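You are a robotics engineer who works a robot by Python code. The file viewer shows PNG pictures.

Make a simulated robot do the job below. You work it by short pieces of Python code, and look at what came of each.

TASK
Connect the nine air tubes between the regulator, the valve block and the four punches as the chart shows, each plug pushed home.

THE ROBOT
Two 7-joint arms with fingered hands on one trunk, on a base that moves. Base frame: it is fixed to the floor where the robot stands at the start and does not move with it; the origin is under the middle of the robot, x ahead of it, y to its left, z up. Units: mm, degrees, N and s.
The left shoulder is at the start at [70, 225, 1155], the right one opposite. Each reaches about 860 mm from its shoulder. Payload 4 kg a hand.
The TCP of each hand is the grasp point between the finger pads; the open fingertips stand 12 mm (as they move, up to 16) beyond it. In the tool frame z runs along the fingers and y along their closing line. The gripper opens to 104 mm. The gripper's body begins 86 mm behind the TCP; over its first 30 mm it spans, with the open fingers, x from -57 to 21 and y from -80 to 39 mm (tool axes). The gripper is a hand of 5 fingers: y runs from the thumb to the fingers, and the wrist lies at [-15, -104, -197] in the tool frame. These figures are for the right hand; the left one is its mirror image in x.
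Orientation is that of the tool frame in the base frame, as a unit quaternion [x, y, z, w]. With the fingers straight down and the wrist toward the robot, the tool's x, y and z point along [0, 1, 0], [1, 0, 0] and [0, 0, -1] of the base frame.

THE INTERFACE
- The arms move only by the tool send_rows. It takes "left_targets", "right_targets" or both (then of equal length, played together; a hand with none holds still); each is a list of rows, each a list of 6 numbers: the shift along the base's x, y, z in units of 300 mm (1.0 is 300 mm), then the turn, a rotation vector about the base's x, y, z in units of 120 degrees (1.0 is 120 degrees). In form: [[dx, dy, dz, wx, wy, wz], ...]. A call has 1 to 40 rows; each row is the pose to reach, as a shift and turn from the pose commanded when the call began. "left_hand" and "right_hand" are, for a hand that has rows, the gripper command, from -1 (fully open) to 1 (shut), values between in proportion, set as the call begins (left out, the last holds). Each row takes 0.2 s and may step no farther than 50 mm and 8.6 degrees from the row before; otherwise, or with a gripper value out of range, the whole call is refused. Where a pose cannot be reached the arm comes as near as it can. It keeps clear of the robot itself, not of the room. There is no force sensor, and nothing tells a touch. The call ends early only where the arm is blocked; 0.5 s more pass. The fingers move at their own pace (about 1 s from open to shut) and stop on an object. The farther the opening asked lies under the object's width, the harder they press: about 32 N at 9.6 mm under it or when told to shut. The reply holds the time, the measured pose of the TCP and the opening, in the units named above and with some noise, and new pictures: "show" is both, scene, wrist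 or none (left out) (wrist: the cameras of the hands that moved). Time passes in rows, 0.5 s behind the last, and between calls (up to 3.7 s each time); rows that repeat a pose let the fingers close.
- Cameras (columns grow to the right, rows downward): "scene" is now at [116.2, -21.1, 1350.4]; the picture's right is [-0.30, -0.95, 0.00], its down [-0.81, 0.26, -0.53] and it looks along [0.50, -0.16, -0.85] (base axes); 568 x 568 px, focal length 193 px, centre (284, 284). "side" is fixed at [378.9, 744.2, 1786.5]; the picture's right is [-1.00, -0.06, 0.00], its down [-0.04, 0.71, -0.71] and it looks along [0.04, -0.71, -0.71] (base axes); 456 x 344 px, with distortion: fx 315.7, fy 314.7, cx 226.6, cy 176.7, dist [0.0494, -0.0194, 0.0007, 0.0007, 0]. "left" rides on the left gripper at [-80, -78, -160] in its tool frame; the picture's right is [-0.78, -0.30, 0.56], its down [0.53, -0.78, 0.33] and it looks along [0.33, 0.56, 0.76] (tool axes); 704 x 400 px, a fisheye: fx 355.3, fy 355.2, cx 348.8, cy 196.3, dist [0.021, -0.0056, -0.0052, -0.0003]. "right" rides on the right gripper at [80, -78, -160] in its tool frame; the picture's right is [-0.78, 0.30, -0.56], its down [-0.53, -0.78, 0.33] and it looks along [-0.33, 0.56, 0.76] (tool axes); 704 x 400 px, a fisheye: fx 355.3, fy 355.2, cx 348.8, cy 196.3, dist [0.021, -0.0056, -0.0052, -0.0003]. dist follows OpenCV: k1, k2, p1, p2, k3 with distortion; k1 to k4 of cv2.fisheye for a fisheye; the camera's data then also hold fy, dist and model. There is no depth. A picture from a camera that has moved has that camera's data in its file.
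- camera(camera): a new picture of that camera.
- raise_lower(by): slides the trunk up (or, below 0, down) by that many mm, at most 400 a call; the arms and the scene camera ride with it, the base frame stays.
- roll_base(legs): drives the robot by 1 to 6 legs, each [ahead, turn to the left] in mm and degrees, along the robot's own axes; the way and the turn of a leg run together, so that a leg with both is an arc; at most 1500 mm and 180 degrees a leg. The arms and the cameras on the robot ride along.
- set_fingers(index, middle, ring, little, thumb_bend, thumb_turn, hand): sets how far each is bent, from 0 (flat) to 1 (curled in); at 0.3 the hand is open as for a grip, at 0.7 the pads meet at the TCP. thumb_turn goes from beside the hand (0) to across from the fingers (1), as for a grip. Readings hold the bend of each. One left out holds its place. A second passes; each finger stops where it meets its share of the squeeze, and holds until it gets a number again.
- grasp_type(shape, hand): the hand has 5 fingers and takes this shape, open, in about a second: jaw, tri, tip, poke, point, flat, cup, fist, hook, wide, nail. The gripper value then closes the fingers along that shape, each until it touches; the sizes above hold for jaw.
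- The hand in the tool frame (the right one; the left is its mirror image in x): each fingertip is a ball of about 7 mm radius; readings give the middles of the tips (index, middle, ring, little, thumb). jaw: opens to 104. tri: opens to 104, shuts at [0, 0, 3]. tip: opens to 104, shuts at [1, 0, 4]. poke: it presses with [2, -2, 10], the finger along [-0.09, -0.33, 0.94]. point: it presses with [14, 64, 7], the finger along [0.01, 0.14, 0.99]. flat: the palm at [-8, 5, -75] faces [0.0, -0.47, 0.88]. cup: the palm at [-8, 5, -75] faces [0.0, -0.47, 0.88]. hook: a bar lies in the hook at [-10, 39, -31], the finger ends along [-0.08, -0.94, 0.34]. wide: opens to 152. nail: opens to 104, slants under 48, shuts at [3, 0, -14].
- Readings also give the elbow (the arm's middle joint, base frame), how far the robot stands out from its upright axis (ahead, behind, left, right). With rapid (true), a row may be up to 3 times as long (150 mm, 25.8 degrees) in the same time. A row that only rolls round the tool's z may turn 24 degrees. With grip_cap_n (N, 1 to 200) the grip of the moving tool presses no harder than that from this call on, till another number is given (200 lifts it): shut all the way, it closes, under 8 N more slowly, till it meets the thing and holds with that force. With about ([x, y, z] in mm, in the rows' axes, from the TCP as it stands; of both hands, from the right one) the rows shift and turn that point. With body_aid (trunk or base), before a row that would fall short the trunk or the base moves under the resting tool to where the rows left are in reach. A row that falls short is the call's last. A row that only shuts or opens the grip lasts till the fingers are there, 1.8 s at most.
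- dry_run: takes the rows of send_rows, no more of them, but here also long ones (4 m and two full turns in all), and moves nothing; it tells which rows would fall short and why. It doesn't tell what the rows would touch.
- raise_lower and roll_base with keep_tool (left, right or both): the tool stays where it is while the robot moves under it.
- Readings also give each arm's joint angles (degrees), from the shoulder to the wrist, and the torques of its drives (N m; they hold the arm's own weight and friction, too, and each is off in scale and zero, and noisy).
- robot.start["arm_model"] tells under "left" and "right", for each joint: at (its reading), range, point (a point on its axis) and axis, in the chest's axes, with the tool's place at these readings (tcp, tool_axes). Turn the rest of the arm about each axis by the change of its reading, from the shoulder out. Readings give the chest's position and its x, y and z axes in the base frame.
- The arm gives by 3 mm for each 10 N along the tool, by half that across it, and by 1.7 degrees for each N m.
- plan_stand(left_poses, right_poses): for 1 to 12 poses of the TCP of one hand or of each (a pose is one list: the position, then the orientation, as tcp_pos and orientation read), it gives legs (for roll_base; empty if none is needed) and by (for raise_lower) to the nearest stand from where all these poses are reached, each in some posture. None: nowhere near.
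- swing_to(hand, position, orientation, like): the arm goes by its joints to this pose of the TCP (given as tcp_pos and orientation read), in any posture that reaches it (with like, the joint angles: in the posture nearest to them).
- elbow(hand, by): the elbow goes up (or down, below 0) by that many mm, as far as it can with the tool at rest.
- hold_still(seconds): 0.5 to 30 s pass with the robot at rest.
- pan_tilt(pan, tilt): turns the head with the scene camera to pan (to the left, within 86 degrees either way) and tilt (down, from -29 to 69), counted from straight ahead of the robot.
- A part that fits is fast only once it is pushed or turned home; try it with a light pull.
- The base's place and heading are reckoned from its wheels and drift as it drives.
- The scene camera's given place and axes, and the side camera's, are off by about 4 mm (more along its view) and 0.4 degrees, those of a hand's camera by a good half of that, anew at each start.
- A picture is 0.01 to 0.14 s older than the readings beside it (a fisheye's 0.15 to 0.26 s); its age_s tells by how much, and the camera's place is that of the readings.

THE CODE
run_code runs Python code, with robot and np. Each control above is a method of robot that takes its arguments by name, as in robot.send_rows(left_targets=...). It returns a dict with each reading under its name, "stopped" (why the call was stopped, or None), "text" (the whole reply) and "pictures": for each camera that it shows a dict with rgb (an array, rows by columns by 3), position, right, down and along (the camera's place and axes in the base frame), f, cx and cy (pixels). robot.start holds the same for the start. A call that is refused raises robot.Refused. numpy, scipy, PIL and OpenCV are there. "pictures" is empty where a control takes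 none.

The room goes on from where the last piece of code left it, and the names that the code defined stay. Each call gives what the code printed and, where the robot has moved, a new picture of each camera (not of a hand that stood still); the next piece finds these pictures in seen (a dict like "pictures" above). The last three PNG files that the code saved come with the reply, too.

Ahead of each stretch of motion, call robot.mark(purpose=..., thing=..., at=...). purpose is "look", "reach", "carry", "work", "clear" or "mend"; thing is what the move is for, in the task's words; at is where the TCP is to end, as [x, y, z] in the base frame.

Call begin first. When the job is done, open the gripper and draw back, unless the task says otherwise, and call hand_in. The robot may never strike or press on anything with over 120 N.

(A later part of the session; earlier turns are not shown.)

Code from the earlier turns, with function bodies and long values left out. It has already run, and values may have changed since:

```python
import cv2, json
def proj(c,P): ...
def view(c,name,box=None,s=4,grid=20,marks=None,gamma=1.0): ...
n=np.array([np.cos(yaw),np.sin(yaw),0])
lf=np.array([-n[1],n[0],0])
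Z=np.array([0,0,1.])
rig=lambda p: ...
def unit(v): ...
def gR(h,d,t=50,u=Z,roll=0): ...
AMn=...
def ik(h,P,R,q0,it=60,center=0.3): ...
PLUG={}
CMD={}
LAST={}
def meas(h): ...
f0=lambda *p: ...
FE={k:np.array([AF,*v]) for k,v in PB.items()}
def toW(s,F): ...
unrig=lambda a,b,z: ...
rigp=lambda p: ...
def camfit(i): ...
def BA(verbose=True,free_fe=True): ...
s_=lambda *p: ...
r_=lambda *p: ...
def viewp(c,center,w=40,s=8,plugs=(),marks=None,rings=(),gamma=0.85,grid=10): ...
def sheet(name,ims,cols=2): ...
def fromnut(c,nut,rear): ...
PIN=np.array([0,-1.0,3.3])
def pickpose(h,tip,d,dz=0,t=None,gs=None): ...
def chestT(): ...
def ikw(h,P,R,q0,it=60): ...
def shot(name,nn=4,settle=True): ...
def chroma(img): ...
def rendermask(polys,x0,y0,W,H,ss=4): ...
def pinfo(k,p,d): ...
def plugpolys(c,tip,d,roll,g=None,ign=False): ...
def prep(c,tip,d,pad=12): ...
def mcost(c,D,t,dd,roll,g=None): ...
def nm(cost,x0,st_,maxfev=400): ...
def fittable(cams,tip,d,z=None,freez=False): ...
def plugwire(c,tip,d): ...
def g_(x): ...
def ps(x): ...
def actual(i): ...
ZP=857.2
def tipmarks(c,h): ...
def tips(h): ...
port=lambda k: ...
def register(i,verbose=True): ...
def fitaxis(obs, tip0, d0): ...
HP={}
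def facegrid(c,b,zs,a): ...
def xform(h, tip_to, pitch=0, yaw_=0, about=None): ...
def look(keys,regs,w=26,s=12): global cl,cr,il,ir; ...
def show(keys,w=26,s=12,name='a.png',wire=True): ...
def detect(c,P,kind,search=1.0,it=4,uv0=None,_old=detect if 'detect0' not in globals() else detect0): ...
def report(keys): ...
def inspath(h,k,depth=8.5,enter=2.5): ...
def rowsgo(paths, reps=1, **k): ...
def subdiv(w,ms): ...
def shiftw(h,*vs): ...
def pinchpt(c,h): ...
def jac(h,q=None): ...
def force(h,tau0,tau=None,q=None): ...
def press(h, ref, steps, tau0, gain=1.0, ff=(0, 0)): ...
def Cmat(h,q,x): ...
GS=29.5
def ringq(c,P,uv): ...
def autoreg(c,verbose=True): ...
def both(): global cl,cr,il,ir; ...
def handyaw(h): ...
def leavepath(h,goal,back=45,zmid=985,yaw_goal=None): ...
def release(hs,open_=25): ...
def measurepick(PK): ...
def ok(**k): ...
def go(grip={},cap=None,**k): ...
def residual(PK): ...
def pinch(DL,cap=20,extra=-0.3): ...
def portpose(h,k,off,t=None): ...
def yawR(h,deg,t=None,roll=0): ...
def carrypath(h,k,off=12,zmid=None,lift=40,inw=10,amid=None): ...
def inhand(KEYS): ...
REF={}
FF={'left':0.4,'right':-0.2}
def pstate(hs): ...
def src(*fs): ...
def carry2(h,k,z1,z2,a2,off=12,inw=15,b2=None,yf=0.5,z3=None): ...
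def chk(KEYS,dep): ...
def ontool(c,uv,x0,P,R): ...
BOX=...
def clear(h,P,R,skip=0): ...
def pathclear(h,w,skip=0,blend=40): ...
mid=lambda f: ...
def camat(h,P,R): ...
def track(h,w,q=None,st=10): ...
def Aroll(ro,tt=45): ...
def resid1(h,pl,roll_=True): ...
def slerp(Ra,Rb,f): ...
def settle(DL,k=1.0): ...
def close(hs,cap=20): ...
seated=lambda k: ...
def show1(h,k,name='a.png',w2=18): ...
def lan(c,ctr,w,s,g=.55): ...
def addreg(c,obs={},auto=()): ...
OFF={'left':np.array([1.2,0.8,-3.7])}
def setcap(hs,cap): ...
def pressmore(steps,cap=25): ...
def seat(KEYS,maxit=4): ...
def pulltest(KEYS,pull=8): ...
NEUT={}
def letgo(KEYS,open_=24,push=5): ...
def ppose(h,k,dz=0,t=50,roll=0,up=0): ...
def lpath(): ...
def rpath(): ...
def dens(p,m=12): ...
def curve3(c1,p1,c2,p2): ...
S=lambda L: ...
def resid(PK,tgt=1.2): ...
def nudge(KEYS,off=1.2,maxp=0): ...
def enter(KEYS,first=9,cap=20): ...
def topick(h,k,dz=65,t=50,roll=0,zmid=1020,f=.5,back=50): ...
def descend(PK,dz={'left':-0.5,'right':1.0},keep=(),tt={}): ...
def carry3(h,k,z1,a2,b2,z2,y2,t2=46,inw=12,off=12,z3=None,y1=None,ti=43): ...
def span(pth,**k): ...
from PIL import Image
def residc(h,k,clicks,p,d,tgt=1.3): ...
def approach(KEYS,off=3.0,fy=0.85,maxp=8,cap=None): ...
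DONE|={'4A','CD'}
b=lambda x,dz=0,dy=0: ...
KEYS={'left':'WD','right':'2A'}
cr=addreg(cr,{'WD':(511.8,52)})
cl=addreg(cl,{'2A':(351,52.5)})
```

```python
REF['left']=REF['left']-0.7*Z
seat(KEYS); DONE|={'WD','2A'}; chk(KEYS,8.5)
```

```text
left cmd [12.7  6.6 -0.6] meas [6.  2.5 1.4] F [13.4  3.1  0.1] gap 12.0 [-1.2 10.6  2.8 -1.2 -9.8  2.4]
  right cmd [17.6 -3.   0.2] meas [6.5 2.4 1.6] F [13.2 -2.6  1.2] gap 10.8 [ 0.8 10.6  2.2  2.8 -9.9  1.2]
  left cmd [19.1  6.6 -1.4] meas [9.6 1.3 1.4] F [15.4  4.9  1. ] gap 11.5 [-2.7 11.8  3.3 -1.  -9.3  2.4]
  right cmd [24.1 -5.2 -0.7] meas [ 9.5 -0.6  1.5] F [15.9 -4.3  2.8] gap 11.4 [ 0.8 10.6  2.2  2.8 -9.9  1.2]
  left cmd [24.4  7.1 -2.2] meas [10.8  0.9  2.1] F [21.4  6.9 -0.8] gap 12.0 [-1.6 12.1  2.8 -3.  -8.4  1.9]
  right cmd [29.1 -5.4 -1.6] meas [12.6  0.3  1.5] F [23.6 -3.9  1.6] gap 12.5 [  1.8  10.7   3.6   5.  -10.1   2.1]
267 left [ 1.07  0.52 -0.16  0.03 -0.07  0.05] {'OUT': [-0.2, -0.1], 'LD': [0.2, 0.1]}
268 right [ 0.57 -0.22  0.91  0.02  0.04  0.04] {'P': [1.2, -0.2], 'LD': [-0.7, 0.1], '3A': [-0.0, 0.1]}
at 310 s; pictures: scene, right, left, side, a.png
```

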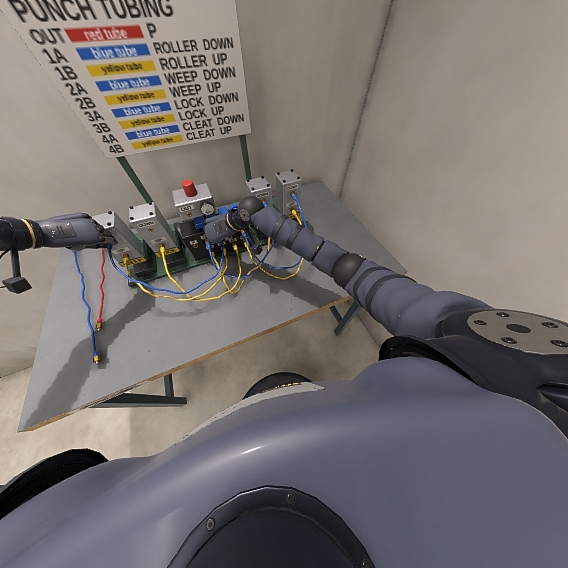

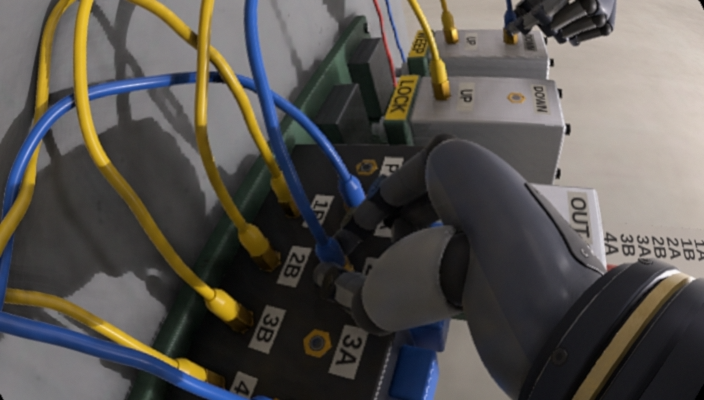

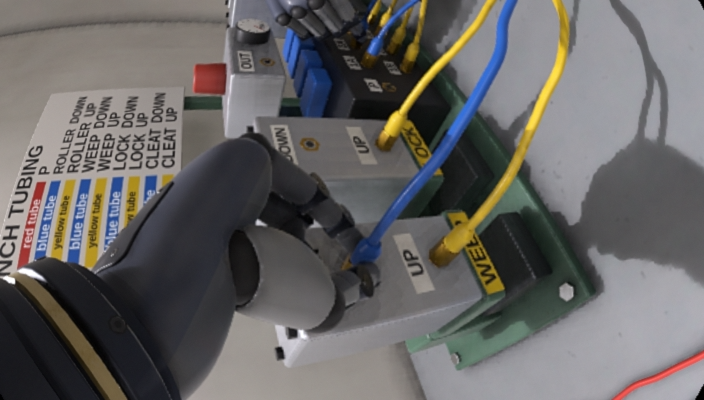

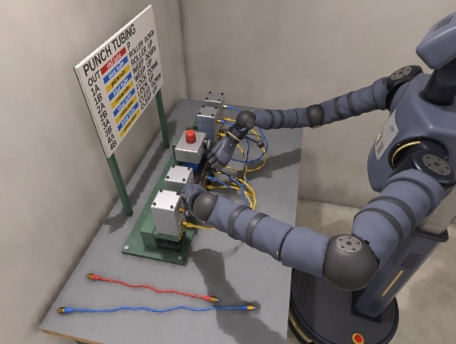

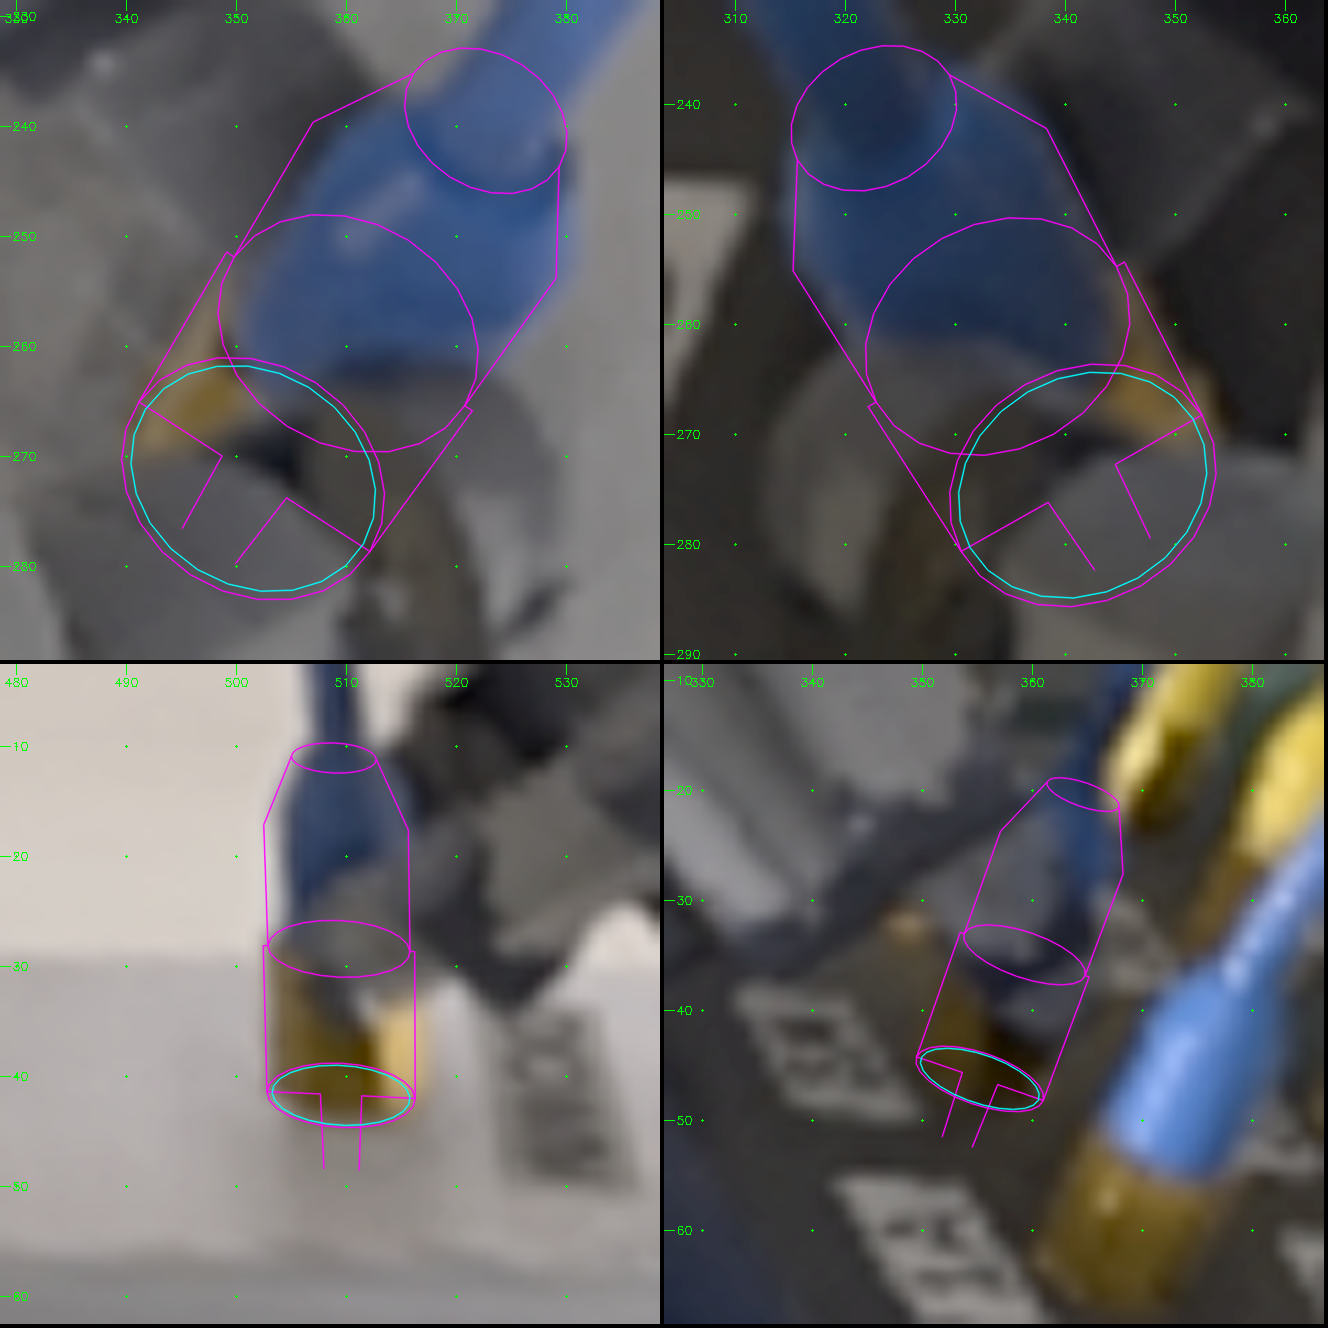

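```python
def pulltest(KEYS,pull=7.5):
    w={}; x0={}
    for h in KEYS:
        pl=pull[h] if isinstance(pull,dict) else pull
        P,R=CMD[h]; x0[h]=rig(meas(h)[0]-REF[h])[0]; b=REF[h]+OFF[h][1]*lf+OFF[h][2]*Z+x0[h]*n; NEUT[h]=b-(1.0+max(0,pl-7.5))*n
        w[h]=subdiv([(P,R),(b,R),(b-pl*n-0.2*FF[h]*pl*lf,R)],(3,2))[1:]
    rowsgo(w); pstate(KEYS)
pulltest(KEYS,{'left':9,'right':7.5}); chk(KEYS,8.5)
```

```text
left tcp [ 524.6  167.5 1054.4] gap 10.9 q [ 106.   67. -118.   92.  129.  -32.  -95.] el [ 178.  457. 1289.] err(rig) [ 6.4 -2.   0.9] rot [-0.4 -0.   0.4]
right tcp [ 479.4 -122.5  953.8] gap 10.3 q [ 48.  13. -48.  80.  53. -54. -67.] el [  84. -350. 1052.] err(rig) [ 3.   0.4 -0.6] rot [-0.   0.  -0.2]
t 311.3 base [-155.0, 2.6, -14.4] chest [-153.2, 1.9, 1260.6]
  left cmd [ 1.8  2.  -0.1] meas [ 8.2 -0.   0.8] F [-6.  -1.6 -2.4] gap 10.9 [-4.2 12.4  3.9 -0.9 -8.6  2.7]
  right cmd [ 5.1 -0.5  0.5] meas [ 8.1 -0.1 -0.1] F [-5.7 -1.5  0.9] gap 10.3 [ 1.8 10.7  3.6  0.2 -9.3  2.3]
269 left [-0.06  0.89 -0.01  0.14  0.05  0.06] {'OUT': [-0.1, -0.0], 'LD': [0.1, 0.1]}
270 right [ 0.31 -1.3   0.64 -0.12  0.04  0.14] {'P': [1.0, -0.1], 'LD': [-0.6, -0.0], '3A': [-0.1, 0.1]}
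at 312 s; pictures: scene, right, left, side, a.png
```

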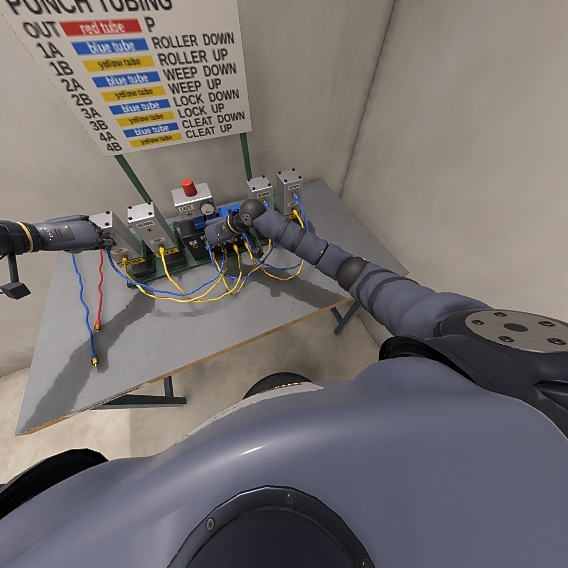

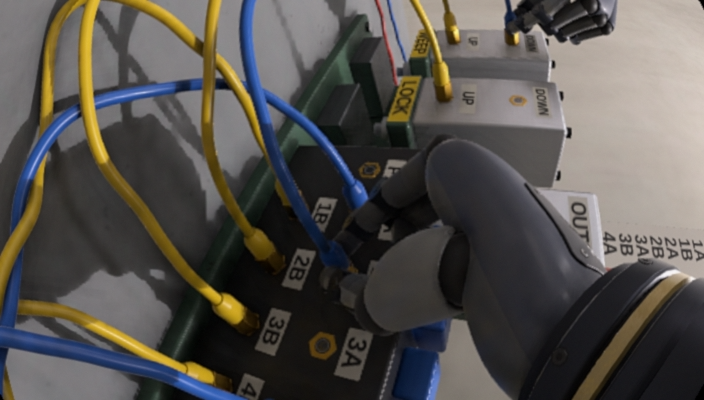

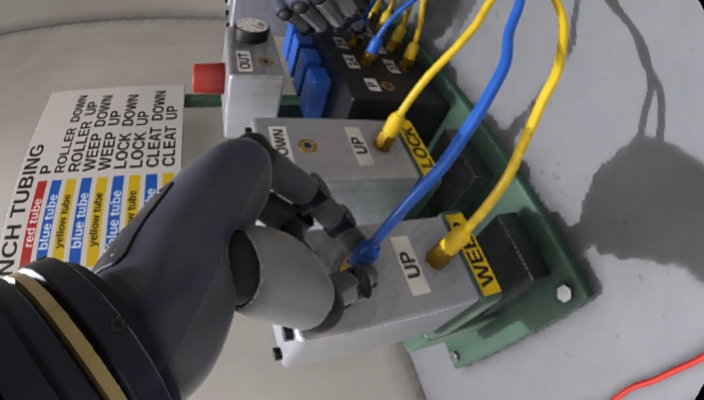

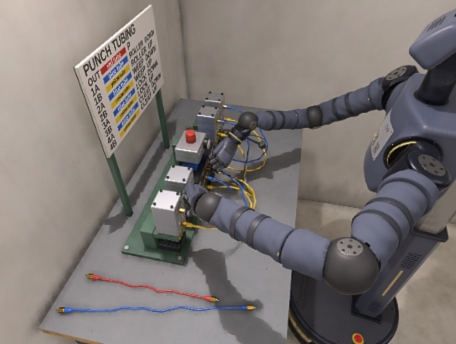

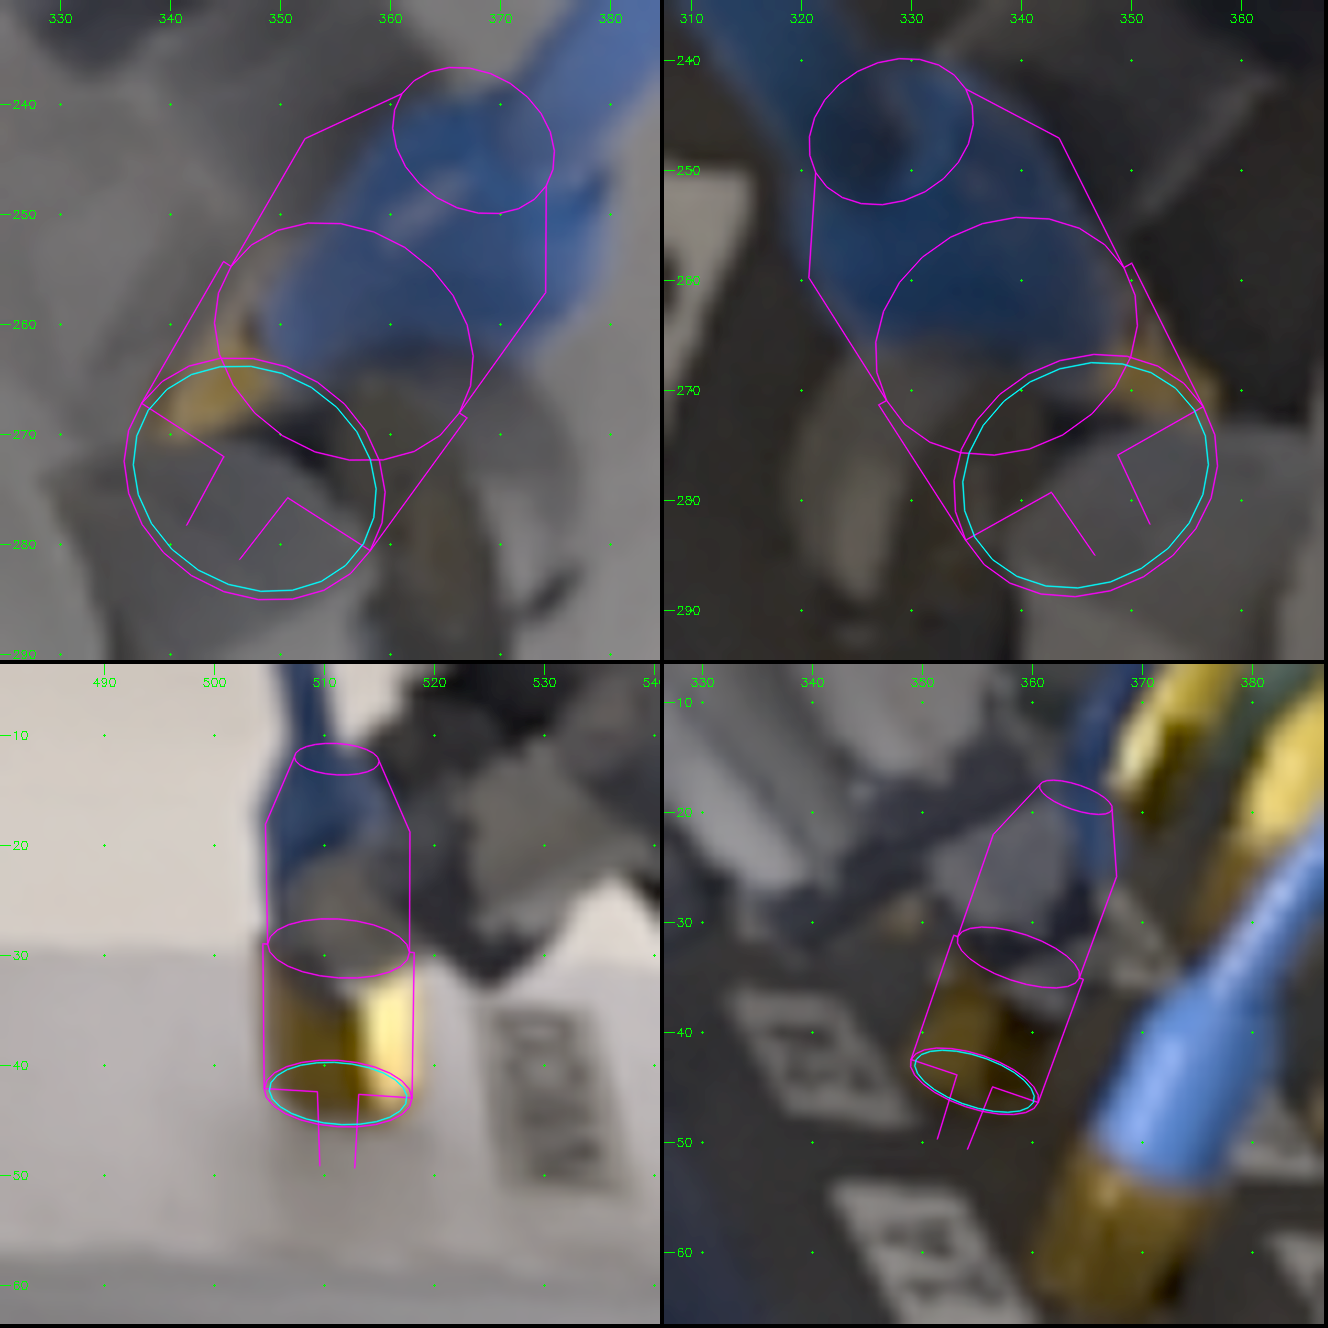

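```python
NEUT['left']=NEUT['left']-0.7*Z
letgo(KEYS,open_=23); pstate(KEYS); chk(KEYS,8.5)
```

```text
left tcp [ 526.1  167.2 1055.3] gap 10.9 q [ 105.   66. -117.   91.  130.  -33.  -96.] el [ 184.  450. 1290.] err(rig) [ 0.4 -2.8  2.5] rot [-0.3 -0.   0.2]
right tcp [ 482.1 -121.8  955.8] gap 10.8 q [ 48.  12. -48.  78.  54. -54. -68.] el [  84. -348. 1056.] err(rig) [-1.9  1.8  1.4] rot [0. 0. 0.]
t 312.9 base [-155.4, 2.7, -14.4] chest [-156.4, 1.1, 1260.4]
left tcp [ 526.8  167.2 1053. ] gap 23.6 q [ 105.   67. -117.   91.  129.  -33.  -95.] el [ 184.  449. 1290.] err(rig) [ 2.1 -2.7  0.2] rot [-0.2  0.2  0.3]
right tcp [ 482.2 -122.7  953.7] gap 24.7 q [ 48.  12. -48.  78.  54. -54. -68.] el [  86. -347. 1054.] err(rig) [-0.7  0.9 -0.7] rot [-0.2  0.  -0.1]
t 314.3 base [-155.3, 2.7, -14.4] chest [-156.3, 2.5, 1261.6]
  left cmd [ 8.3  2.7 -0.8] meas [10.4  0.  -0.6] F [-2.4  1.2  1.6] gap 23.6 [ -0.4  17.8   4.1  -1.  -18.2   3.3]
  right cmd [11.6 -0.8  0.5] meas [10.9  0.2 -0.2] F [-0.9 -0.6  0.4] gap 24.7 [  0.2  18.4   4.1   0.9 -19.3   3.7]
271 left [ 0.79  0.88 -0.06  0.09 -0.07  0.05] {'OUT': [-0.1, -0.1], 'LD': [0.2, 0.1]}
272 right [-0.27 -0.02 -1.04 -0.02  0.05  0.01] {'P': [1.3, -0.2], 'LD': [-0.3, -0.0], '3A': [-0.2, 0.2]}
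at 314 s; pictures: scene, right, left, side, a.png
```

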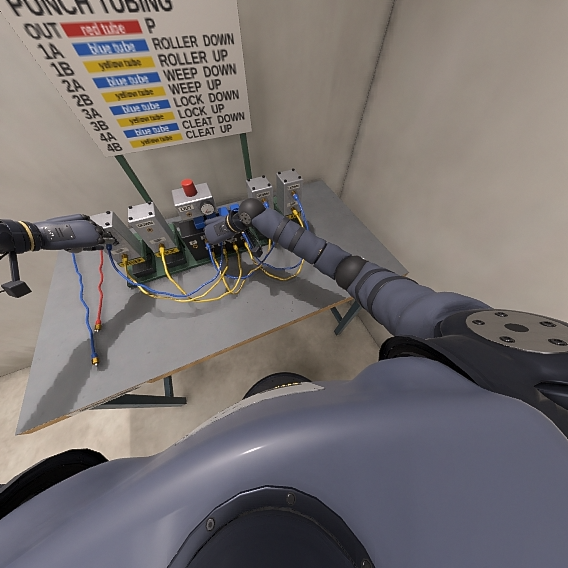

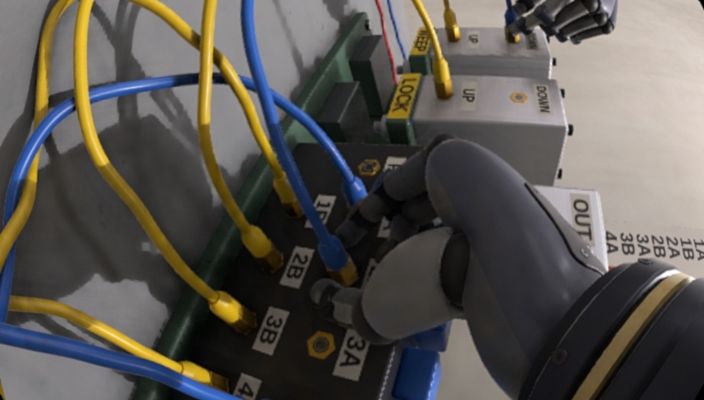

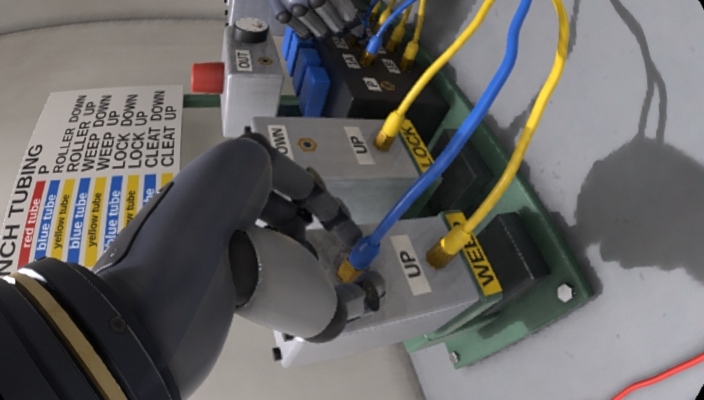

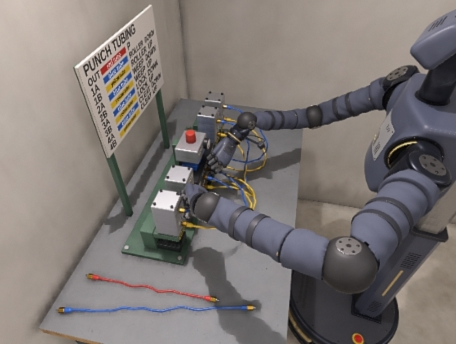

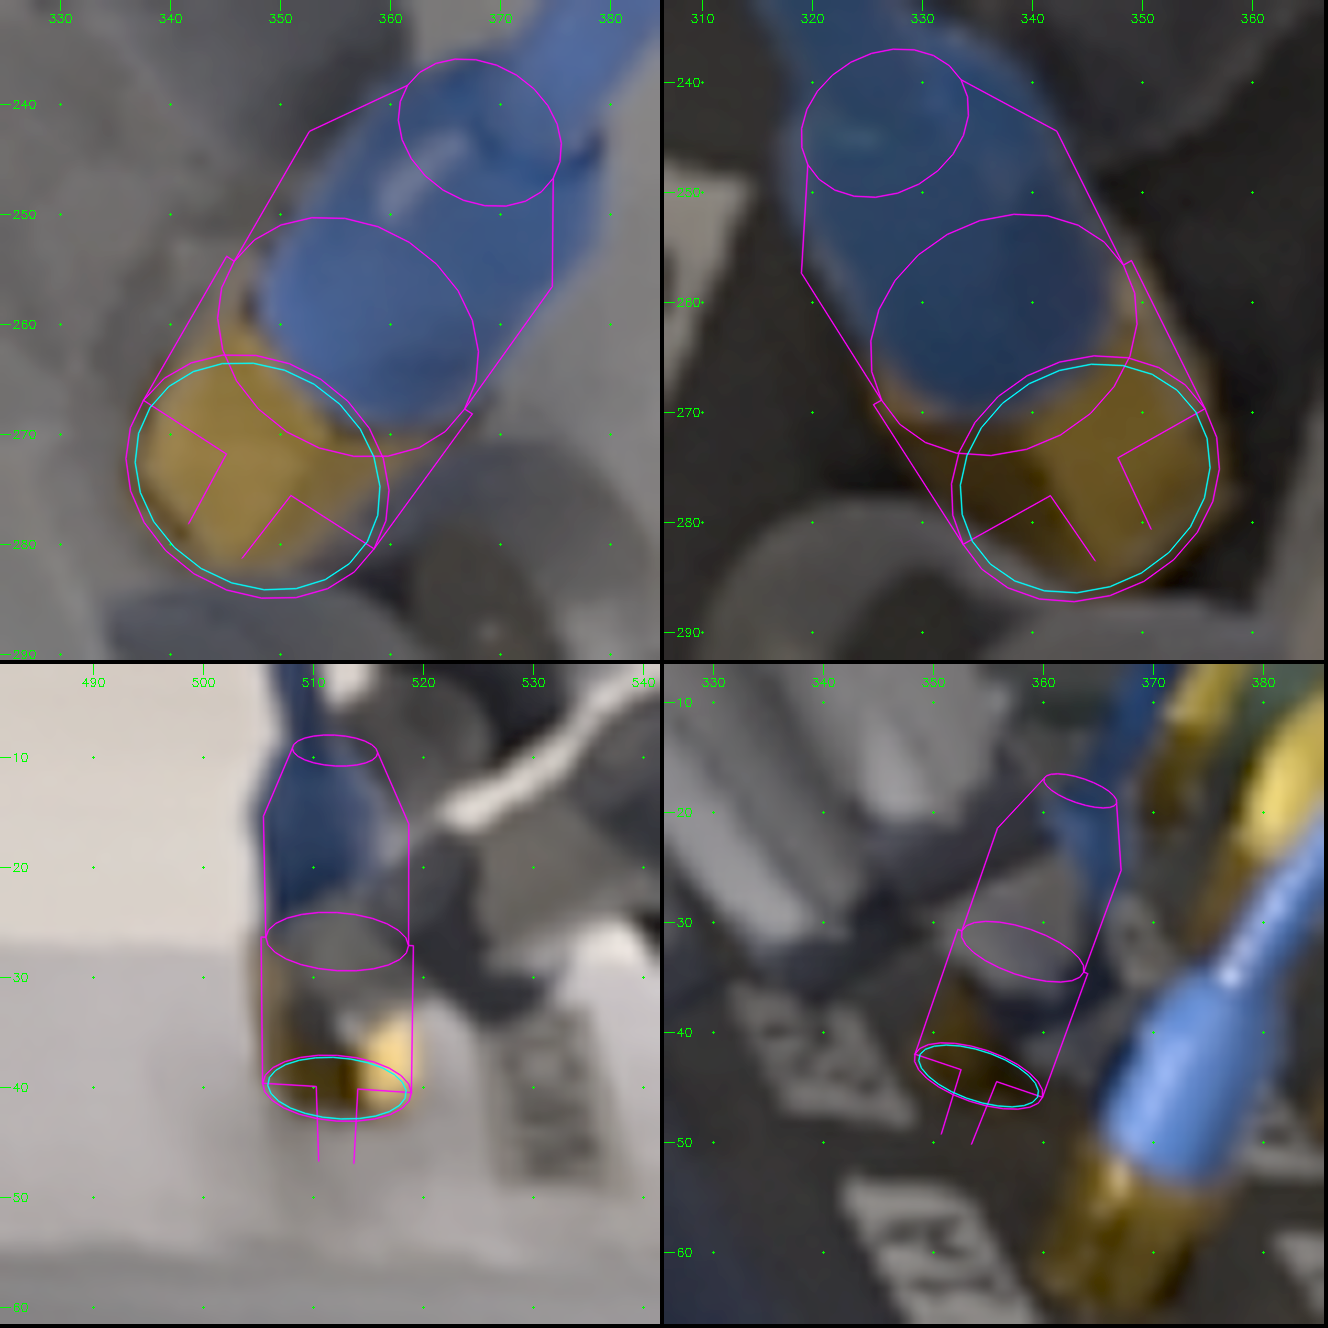

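```python
def standT(a,b,hd,z):
    d=np.cos(np.radians(hd))*n+np.sin(np.radians(hd))*lf; return unrig(a,b,z),np.c_[d,np.cross(Z,d),Z]
rng=np.random.default_rng(0)
def iks(h,P,R,S,N=14):
    c,Rc=standT(*S); lo,hi=AMn[h]['rg'].T; out=[]
    for j in range(N):
        q0=lo+(hi-lo)*rng.uniform(.15,.85,7)
        q,e,mg,pts=ik(h,Rc.T@(P-c),Rc.T@R,q0,50)
        if e<1.5: out.append((mg,q,rigp(c+Rc@pts[3])))
    out.sort(key=lambda o:-o[0]); return out
def pp(h,a,b,yaw,t=50,z=None):
    d=np.cos(np.radians(yaw))*n+np.sin(np.radians(yaw))*lf; R=gR(h,d,t); return unrig(a,b,z or ZP)-GS*d-R@PIN,R
print(rigp(np.array(LAST['chest position'])))
POS={'blueB':('left',ppose('left','blueB')),'redB':('left',ppose('left','redB')),'blueF':('left',ppose('left','blueF',t=46)),'redF':('left',ppose('left','redF',t=46)),
 '3Al':('left',portpose('left','3A',-8,40)),'3Ar':('right',portpose('right','3A',-8,40)),'Pl':('left',portpose('left','P',-8,40)),'Pr':('right',portpose('right','P',-8,40)),
 'LDl':('left',portpose('left','LD',-8,38)),'OUTl':('left',portpose('left','OUT',-8,38)),'OUTr':('right',portpose('right','OUT',-8,38)),'tr100':('left',pp('left',300,350,100))}
import time; t0=time.time()
for S in [(-152,-22,-5.4,1260),(80,-44,-5.4,1260),(80,-44,-5.4,1400)]:
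    print(S)
    for k,(h,(P,R)) in POS.items():
        o=iks(h,P,R,S,10); print('  ',k,[(round(m),q.round().astype(int).tolist()) for m,q,e in o[:1]],len(o))
print(time.time()-t0)
```

```text
[-152.77  -22.23 1261.6 ]
(-152, -22, -5.4, 1260)
   blueB [] 0
   redB [] 0
   blueF [(15, [48, -8, 63, 62, -100, -99, 42])] 5
   redF [] 0
   3Al [(48, [67, 25, -83, 85, 48, -36, -27])] 7
   3Ar [(49, [60, 26, -71, 83, 67, -39, -59])] 3
   Pl [(51, [73, 44, -93, 93, 63, -24, -37])] 7
   Pr [(31, [64, 8, -79, 72, 55, -37, -43])] 8
   LDl [(46, [54, 51, -47, 98, 78, -55, -63])] 7
   OUTl [(47, [54, 30, -43, 97, 59, -66, -51])] 7
   OUTr [(38, [82, 15, -82, 80, 71, -44, -40])] 5
   tr100 [(31, [-5, 8, -7, 112, -47, -82, 3])] 8
(80, -44, -5.4, 1260)
   blueB [] 0
   redB [(37, [52, 56, -76, 39, -17, 50, 15])] 4
   blueF [(12, [84, -10, 135, 111, 29, 29, -130])] 7
   redF [(10, [87, -13, 134, 97, 14, 38, -120])] 7
   3Al [(12, [44, 34, -78, 132, 14, -66, -5])] 2
   3Ar [(13, [61, 42, -92, 131, 22, -49, -4])] 5
   Pl [(5, [-10, 21, -12, 139, -145, 72, 111])] 5
   Pr [(26, [35, 12, -71, 118, 15, -67, -24])] 2
   LDl [] 0
   OUTl [] 0
   OUTr [(16, [57, 15, -67, 128, 36, -80, -13])] 7
   tr100 [(6, [-52, 10, -6, 138, -58, -73, 22])] 5
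(80, -44, -5.4, 1400)
   blueB [] 0
   redB [] 0
   blueF [(24, [40, 62, -102, 86, -111, 91, -53])] 9
   redF [(21, [52, 50, -109, 72, -111, 94, -65])] 6
   3Al [(31, [-6, 11, -36, 113, 11, -49, -62])] 7
   3Ar [(31, [42, 38, -92, 113, 4, -34, -5])] 7
   Pl [(26, [-18, 21, -17, 118, 36, -46, -83])] 8
   Pr [(37, [26, 14, -76, 100, 4, -45, -24])] 3
   LDl [(10, [-20, 29, 6, 134, -125, 65, 99])] 9
   OUTl [(8, [-5, 23, -22, 136, 30, -70, -60])] 4
   OUTr [(24, [65, 21, -99, 120, 17, -55, 9])] 6
   tr100 [(19, [-24, 42, -47, 108, -43, -96, 65])] 2
7.430375576019287
at 314 s; pictures: none, as the robot has not moved
```

```python
def simrod(X0,ends,T,Lg=0.15,mp=(0.012,0.012),mu=0.6,rho=0.03,dt=2.5e-4,nout=12,boxes=True):
    # X0: nodes (mm, rig) from plug tip to plug tip; first and last segments are the plugs. ends(t)->{0 or -1:(tip,rear)}
    X=np.array(X0,float)/1000; N=len(X); l=np.linalg.norm(np.diff(X,axis=0),axis=1); l[1:-1]=simrod.L/1000/(N-3); l[0]=l[-1]=.045
    m=np.zeros(N); m[1:-2]+=rho*l[1:-1]/2; m[2:-1]+=rho*l[1:-1]/2; m[:2]+=mp[0]/2; m[-2:]+=mp[1]/2
    EI=rho*9.81*Lg**3; kb=np.full(N-2,EI/l[1]); kb[0]=kb[-1]=2*EI/l[1]; V=np.zeros_like(X); out=[]; ns=int(T/dt); r=np.full(N,.853); r[:2]=r[-2:]=.857; M=[]
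    for i in range(ns):
        D=np.diff(X,axis=0); L=np.linalg.norm(D,axis=1,keepdims=True); U=D/L; f=2000*(L-l[:,None])*U
        c=(U[1:]*U[:-1]).sum(1,keepdims=True); g=kb[:,None]*2/(1+np.maximum(c,-.5))
        f[:-1]-=g*(U[1:]-c*U[:-1])/L[:-1]; f[1:]-=g*(U[:-1]-c*U[1:])/L[1:]
        F=np.zeros_like(X); F[:-1]+=f; F[1:]-=f; F[:,2]-=9.81*m
        V+=dt*F/m[:,None]; V*=1-6*dt; V[1:-1]+=0.02*(V[2:]+V[:-2]-2*V[1:-1])*np.minimum(1,rho*l[1]/m[1:-1,None])
        on=(X[:,0]>.157)&(X[:,1]<.578)&(X[:,2]>.835)&(X[:,2]+dt*V[:,2]<r)
        if on.any():
            vn=np.minimum((r[on]-X[on,2])/dt,0.02); dv=np.maximum(vn-V[on,2],0); V[on,2]+=dv; s=np.linalg.norm(V[on,:2],axis=1)+1e-12; V[on,:2]*=np.maximum(0,1-mu*dv/s)[:,None]
        X+=dt*V
        if i%20==0: E=ends(i*dt)
        for k,(a,b) in E.items():
            j=(0,1) if k==0 else (-1,-2); X[j[0]]+=(a/1000-X[j[0]])*.1; X[j[1]]+=(b/1000-X[j[1]])*.1; V[list(j)]=0
        if (i+1)%(ns//nout)==0:
            out.append(X*1000); p=X[0]+(X[1]-X[0])*.65; M.append(np.cross(X[0]-p,F[0])+np.cross(X[1]-p,F[1]))
    return np.array(out),np.array(M)*1000
def uloop(k1,k2,L,N=22):
    p1=FE[k1]+[8.5,0,0]; p2=FE[k2]+[8.5,0,0]; r1=p1-[45,0,0]; r2=p2-[45,0,0]; s=np.linspace(0,1,200)[:,None]
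    for w in np.arange(50,500,2.):
        c=(1-s)**3*r1+3*s*(1-s)**2*(r1-[w,0,0])+3*s*s*(1-s)*(r2-[w,0,0])+s**3*r2; a=np.r_[0,np.cumsum(np.linalg.norm(np.diff(c,axis=0),axis=1))]
        if a[-1]>L: break
    u=np.linspace(0,a[-1],N); return np.vstack([p1,np.array([np.interp(u,a,c[:,j]) for j in range(3)]).T,p2]),{0:(p1,r1),-1:(p2,r2)}
t0=time.time(); simrod.L=500
cs=shot('scene'); cd=shot('side'); ims=[np.ascontiguousarray(view(cs,None,(90,180,330,330),5,grid=0)),np.ascontiguousarray(view(cd,None,(170,90,290,250),5,grid=0))]
for Lg,col in ((.10,(255,0,0)),(.14,(0,255,0)),(.2,(255,0,255))):
    for k1,k2 in (('4A','CD'),('WD','2A')):
        X0,E=uloop(k1,k2,500); o,M=simrod(X0,lambda t:E,1.0,Lg=Lg,nout=1); W=[unrig(*x) for x in o[-1]]; print(Lg,k1,o[-1][12].round(),M.round(1))
        for im,c,b in zip(ims,(cs,cd),((90,180),(170,90))): cv2.polylines(im,[((proj(c,W)-b+.5)*5).astype(np.int32)],False,col,1,cv2.LINE_AA)
Image.fromarray(ims[0]).save('a.png'); Image.fromarray(ims[1]).save('b.png'); print(time.time()-t0)
```

```text
0.1 4A [ 364. -287.  873.] [[-0.  -5.4  0.8]]
0.1 WD [375. 119. 881.] [[-0.  -6.8  1.8]]
0.14 4A [ 312. -273.  928.] [[-0.  -7.3  0.7]]
0.14 WD [333. 107. 932.] [[-0.  -8.7  3.6]]
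0.2 4A [ 294. -257.  975.] [[-0.  -8.6 -0.4]]
0.2 WD [319.  96. 971.] [[ -0.  -11.7  10.7]]
7.246124267578125
at 314 s; pictures: a.png, b.png
```

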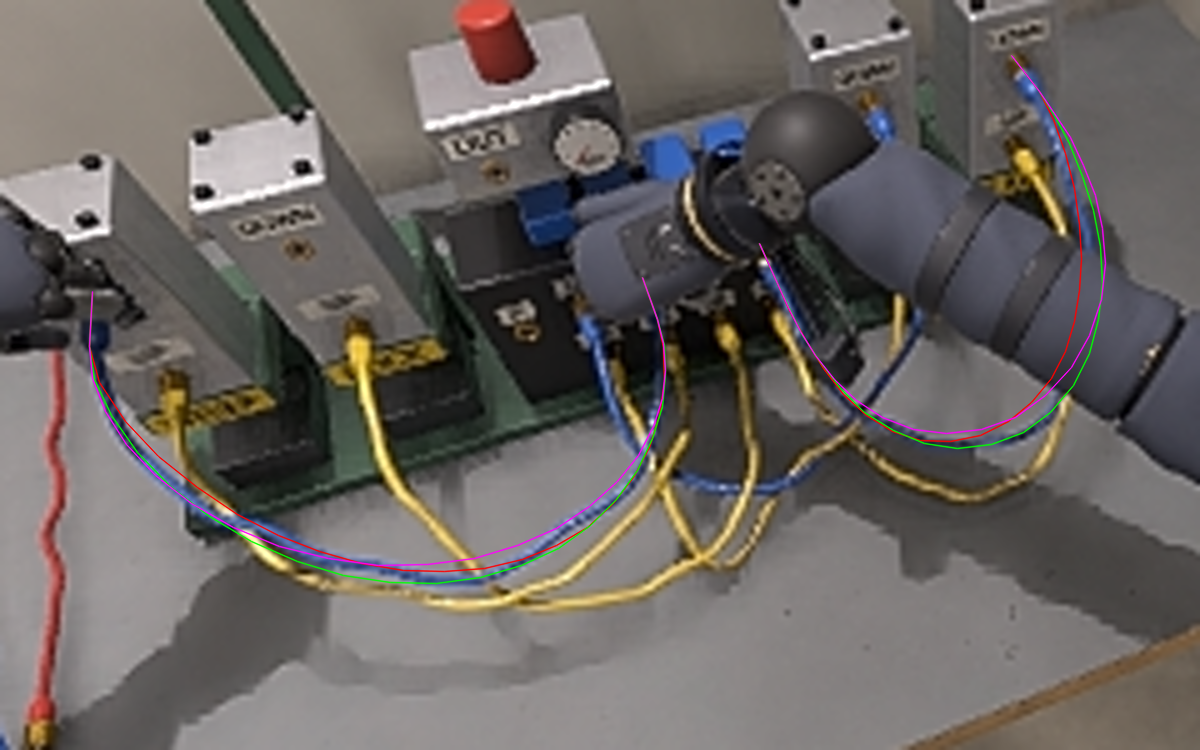

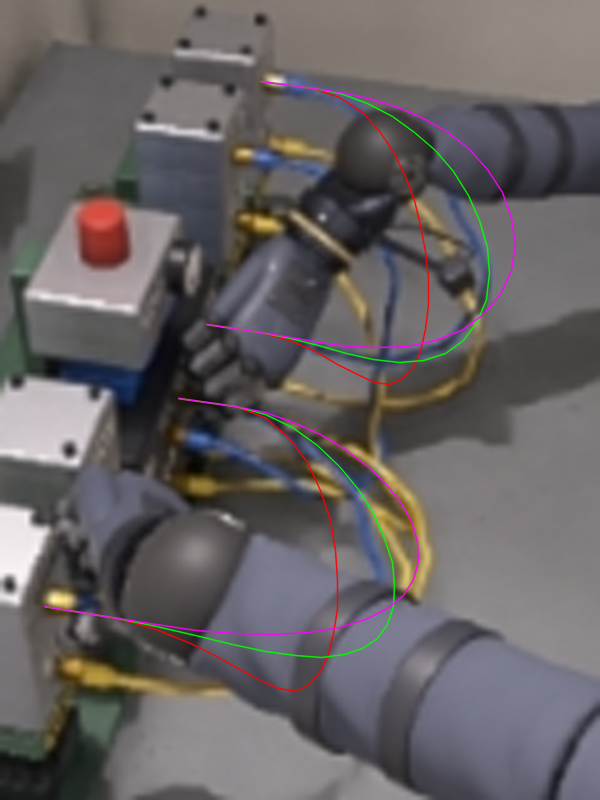

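```python
from scipy.interpolate import PchipInterpolator
def leadpath(W,T):
    W=np.array(W,float); s=np.r_[0,np.cumsum(np.linalg.norm(np.diff(W[:,:3],axis=0),axis=1)+2*np.abs(np.diff(W[:,3])))]; f=PchipInterpolator(s/s[-1],W)
    def E(t):
        w=f(min(t/T,1)); y,p=np.radians(w[3:5]); d=np.array([np.cos(y)*np.cos(p),np.sin(y)*np.cos(p),np.sin(p)]); return {0:(w[:3]+GS*d,w[:3]-(45-GS)*d)}
    return E
def straight(kB,kF,N=22):
    a=rigp(PLUG[kB][0]); b=rigp(PLUG[kF][0]); d=unit(b-a); simrod.L=np.linalg.norm(b-a)-90
    return np.vstack([a,np.linspace(a+45*d,b-45*d,N),b])
def plotsim(runs,name='a.png'):
    ims=[]
    for o in runs:
        im=np.full((620,620,3),255,np.uint8); T=lambda x:np.c_[(800-x[:,1])*.5,(900-x[:,0])*.5].astype(np.int32); T2=lambda x:np.c_[(800-x[:,1])*.5,520-(x[:,2]-850)*.3].astype(np.int32)
        for k,b in BOX.items():
            if k!='wall': p=T(np.array([[b[0][0],b[1][0]],[b[0][1],b[1][1]]])); cv2.rectangle(im,tuple(p[0].tolist()),tuple(p[1].tolist()),(120,120,120),1)
        for j,x in enumerate(o):
            col=tuple(int(v) for v in cv2.applyColorMap(np.uint8([[255*j/(len(o)-1)]]),cv2.COLORMAP_JET)[0,0][::-1])
            for TT in (T,T2): cv2.polylines(im,[TT(x)],False,col,1,cv2.LINE_AA); cv2.polylines(im,[TT(x[-2:])],False,col,3)
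        ims.append(im)
    sheet(name,ims,2)
def tailinfo(x): d=unit(x[-1]-x[-2]); return x[-1].round().tolist(),round(np.degrees(np.arctan2(d[1],d[0]))),round(np.degrees(np.arcsin(d[2])))
A1=[(791,517,857,12,0),(750,495,920,0,0),(540,400,950,-35,0),(340,300,990,-60,0),(270,100,990,-60,0),(270,-120,980,-45,0),(400,-95,965,-10,0),(476,-89,950,0,0)]
A2=[(791,517,857,12,0),(750,490,960,0,10),(600,400,1110,-20,25),(440,250,1140,-50,25),(350,50,1070,-60,15),(330,-120,990,-45,0),(420,-95,965,-10,0),(476,-89,950,0,0)]
runs=[]
for W in (A1,A2):
    for mp in (.006,.016):
        X0=straight('blueB','blueF'); o,M=simrod(X0,leadpath(W,6),6.4,Lg=.135,mp=(mp,mp),nout=14); runs.append(o); print(tailinfo(o[-1]),np.linalg.norm(M[:,:2],axis=1).round())
plotsim(runs)
```

```text
([177.0, 313.0, 857.0], 111, 0) [6. 6. 6. 6. 5. 3. 3. 3. 8. 8. 8. 8. 8. 8.]
([205.0, 342.0, 857.0], 111, 0) [5. 4. 1. 5. 5. 2. 3. 6. 8. 7. 8. 8. 8. 8.]
([252.0, 342.0, 857.0], 97, 0) [ 7.  8.  9. 10.  8.  8.  8. 10.  9.  9.  9.  8.  8.  8.]
([269.0, 367.0, 857.0], 101, 0) [ 6.  8.  9.  9.  8.  8.  8. 10.  8.  7.  9.  8.  8.  8.]
at 314 s; pictures: a.png
```

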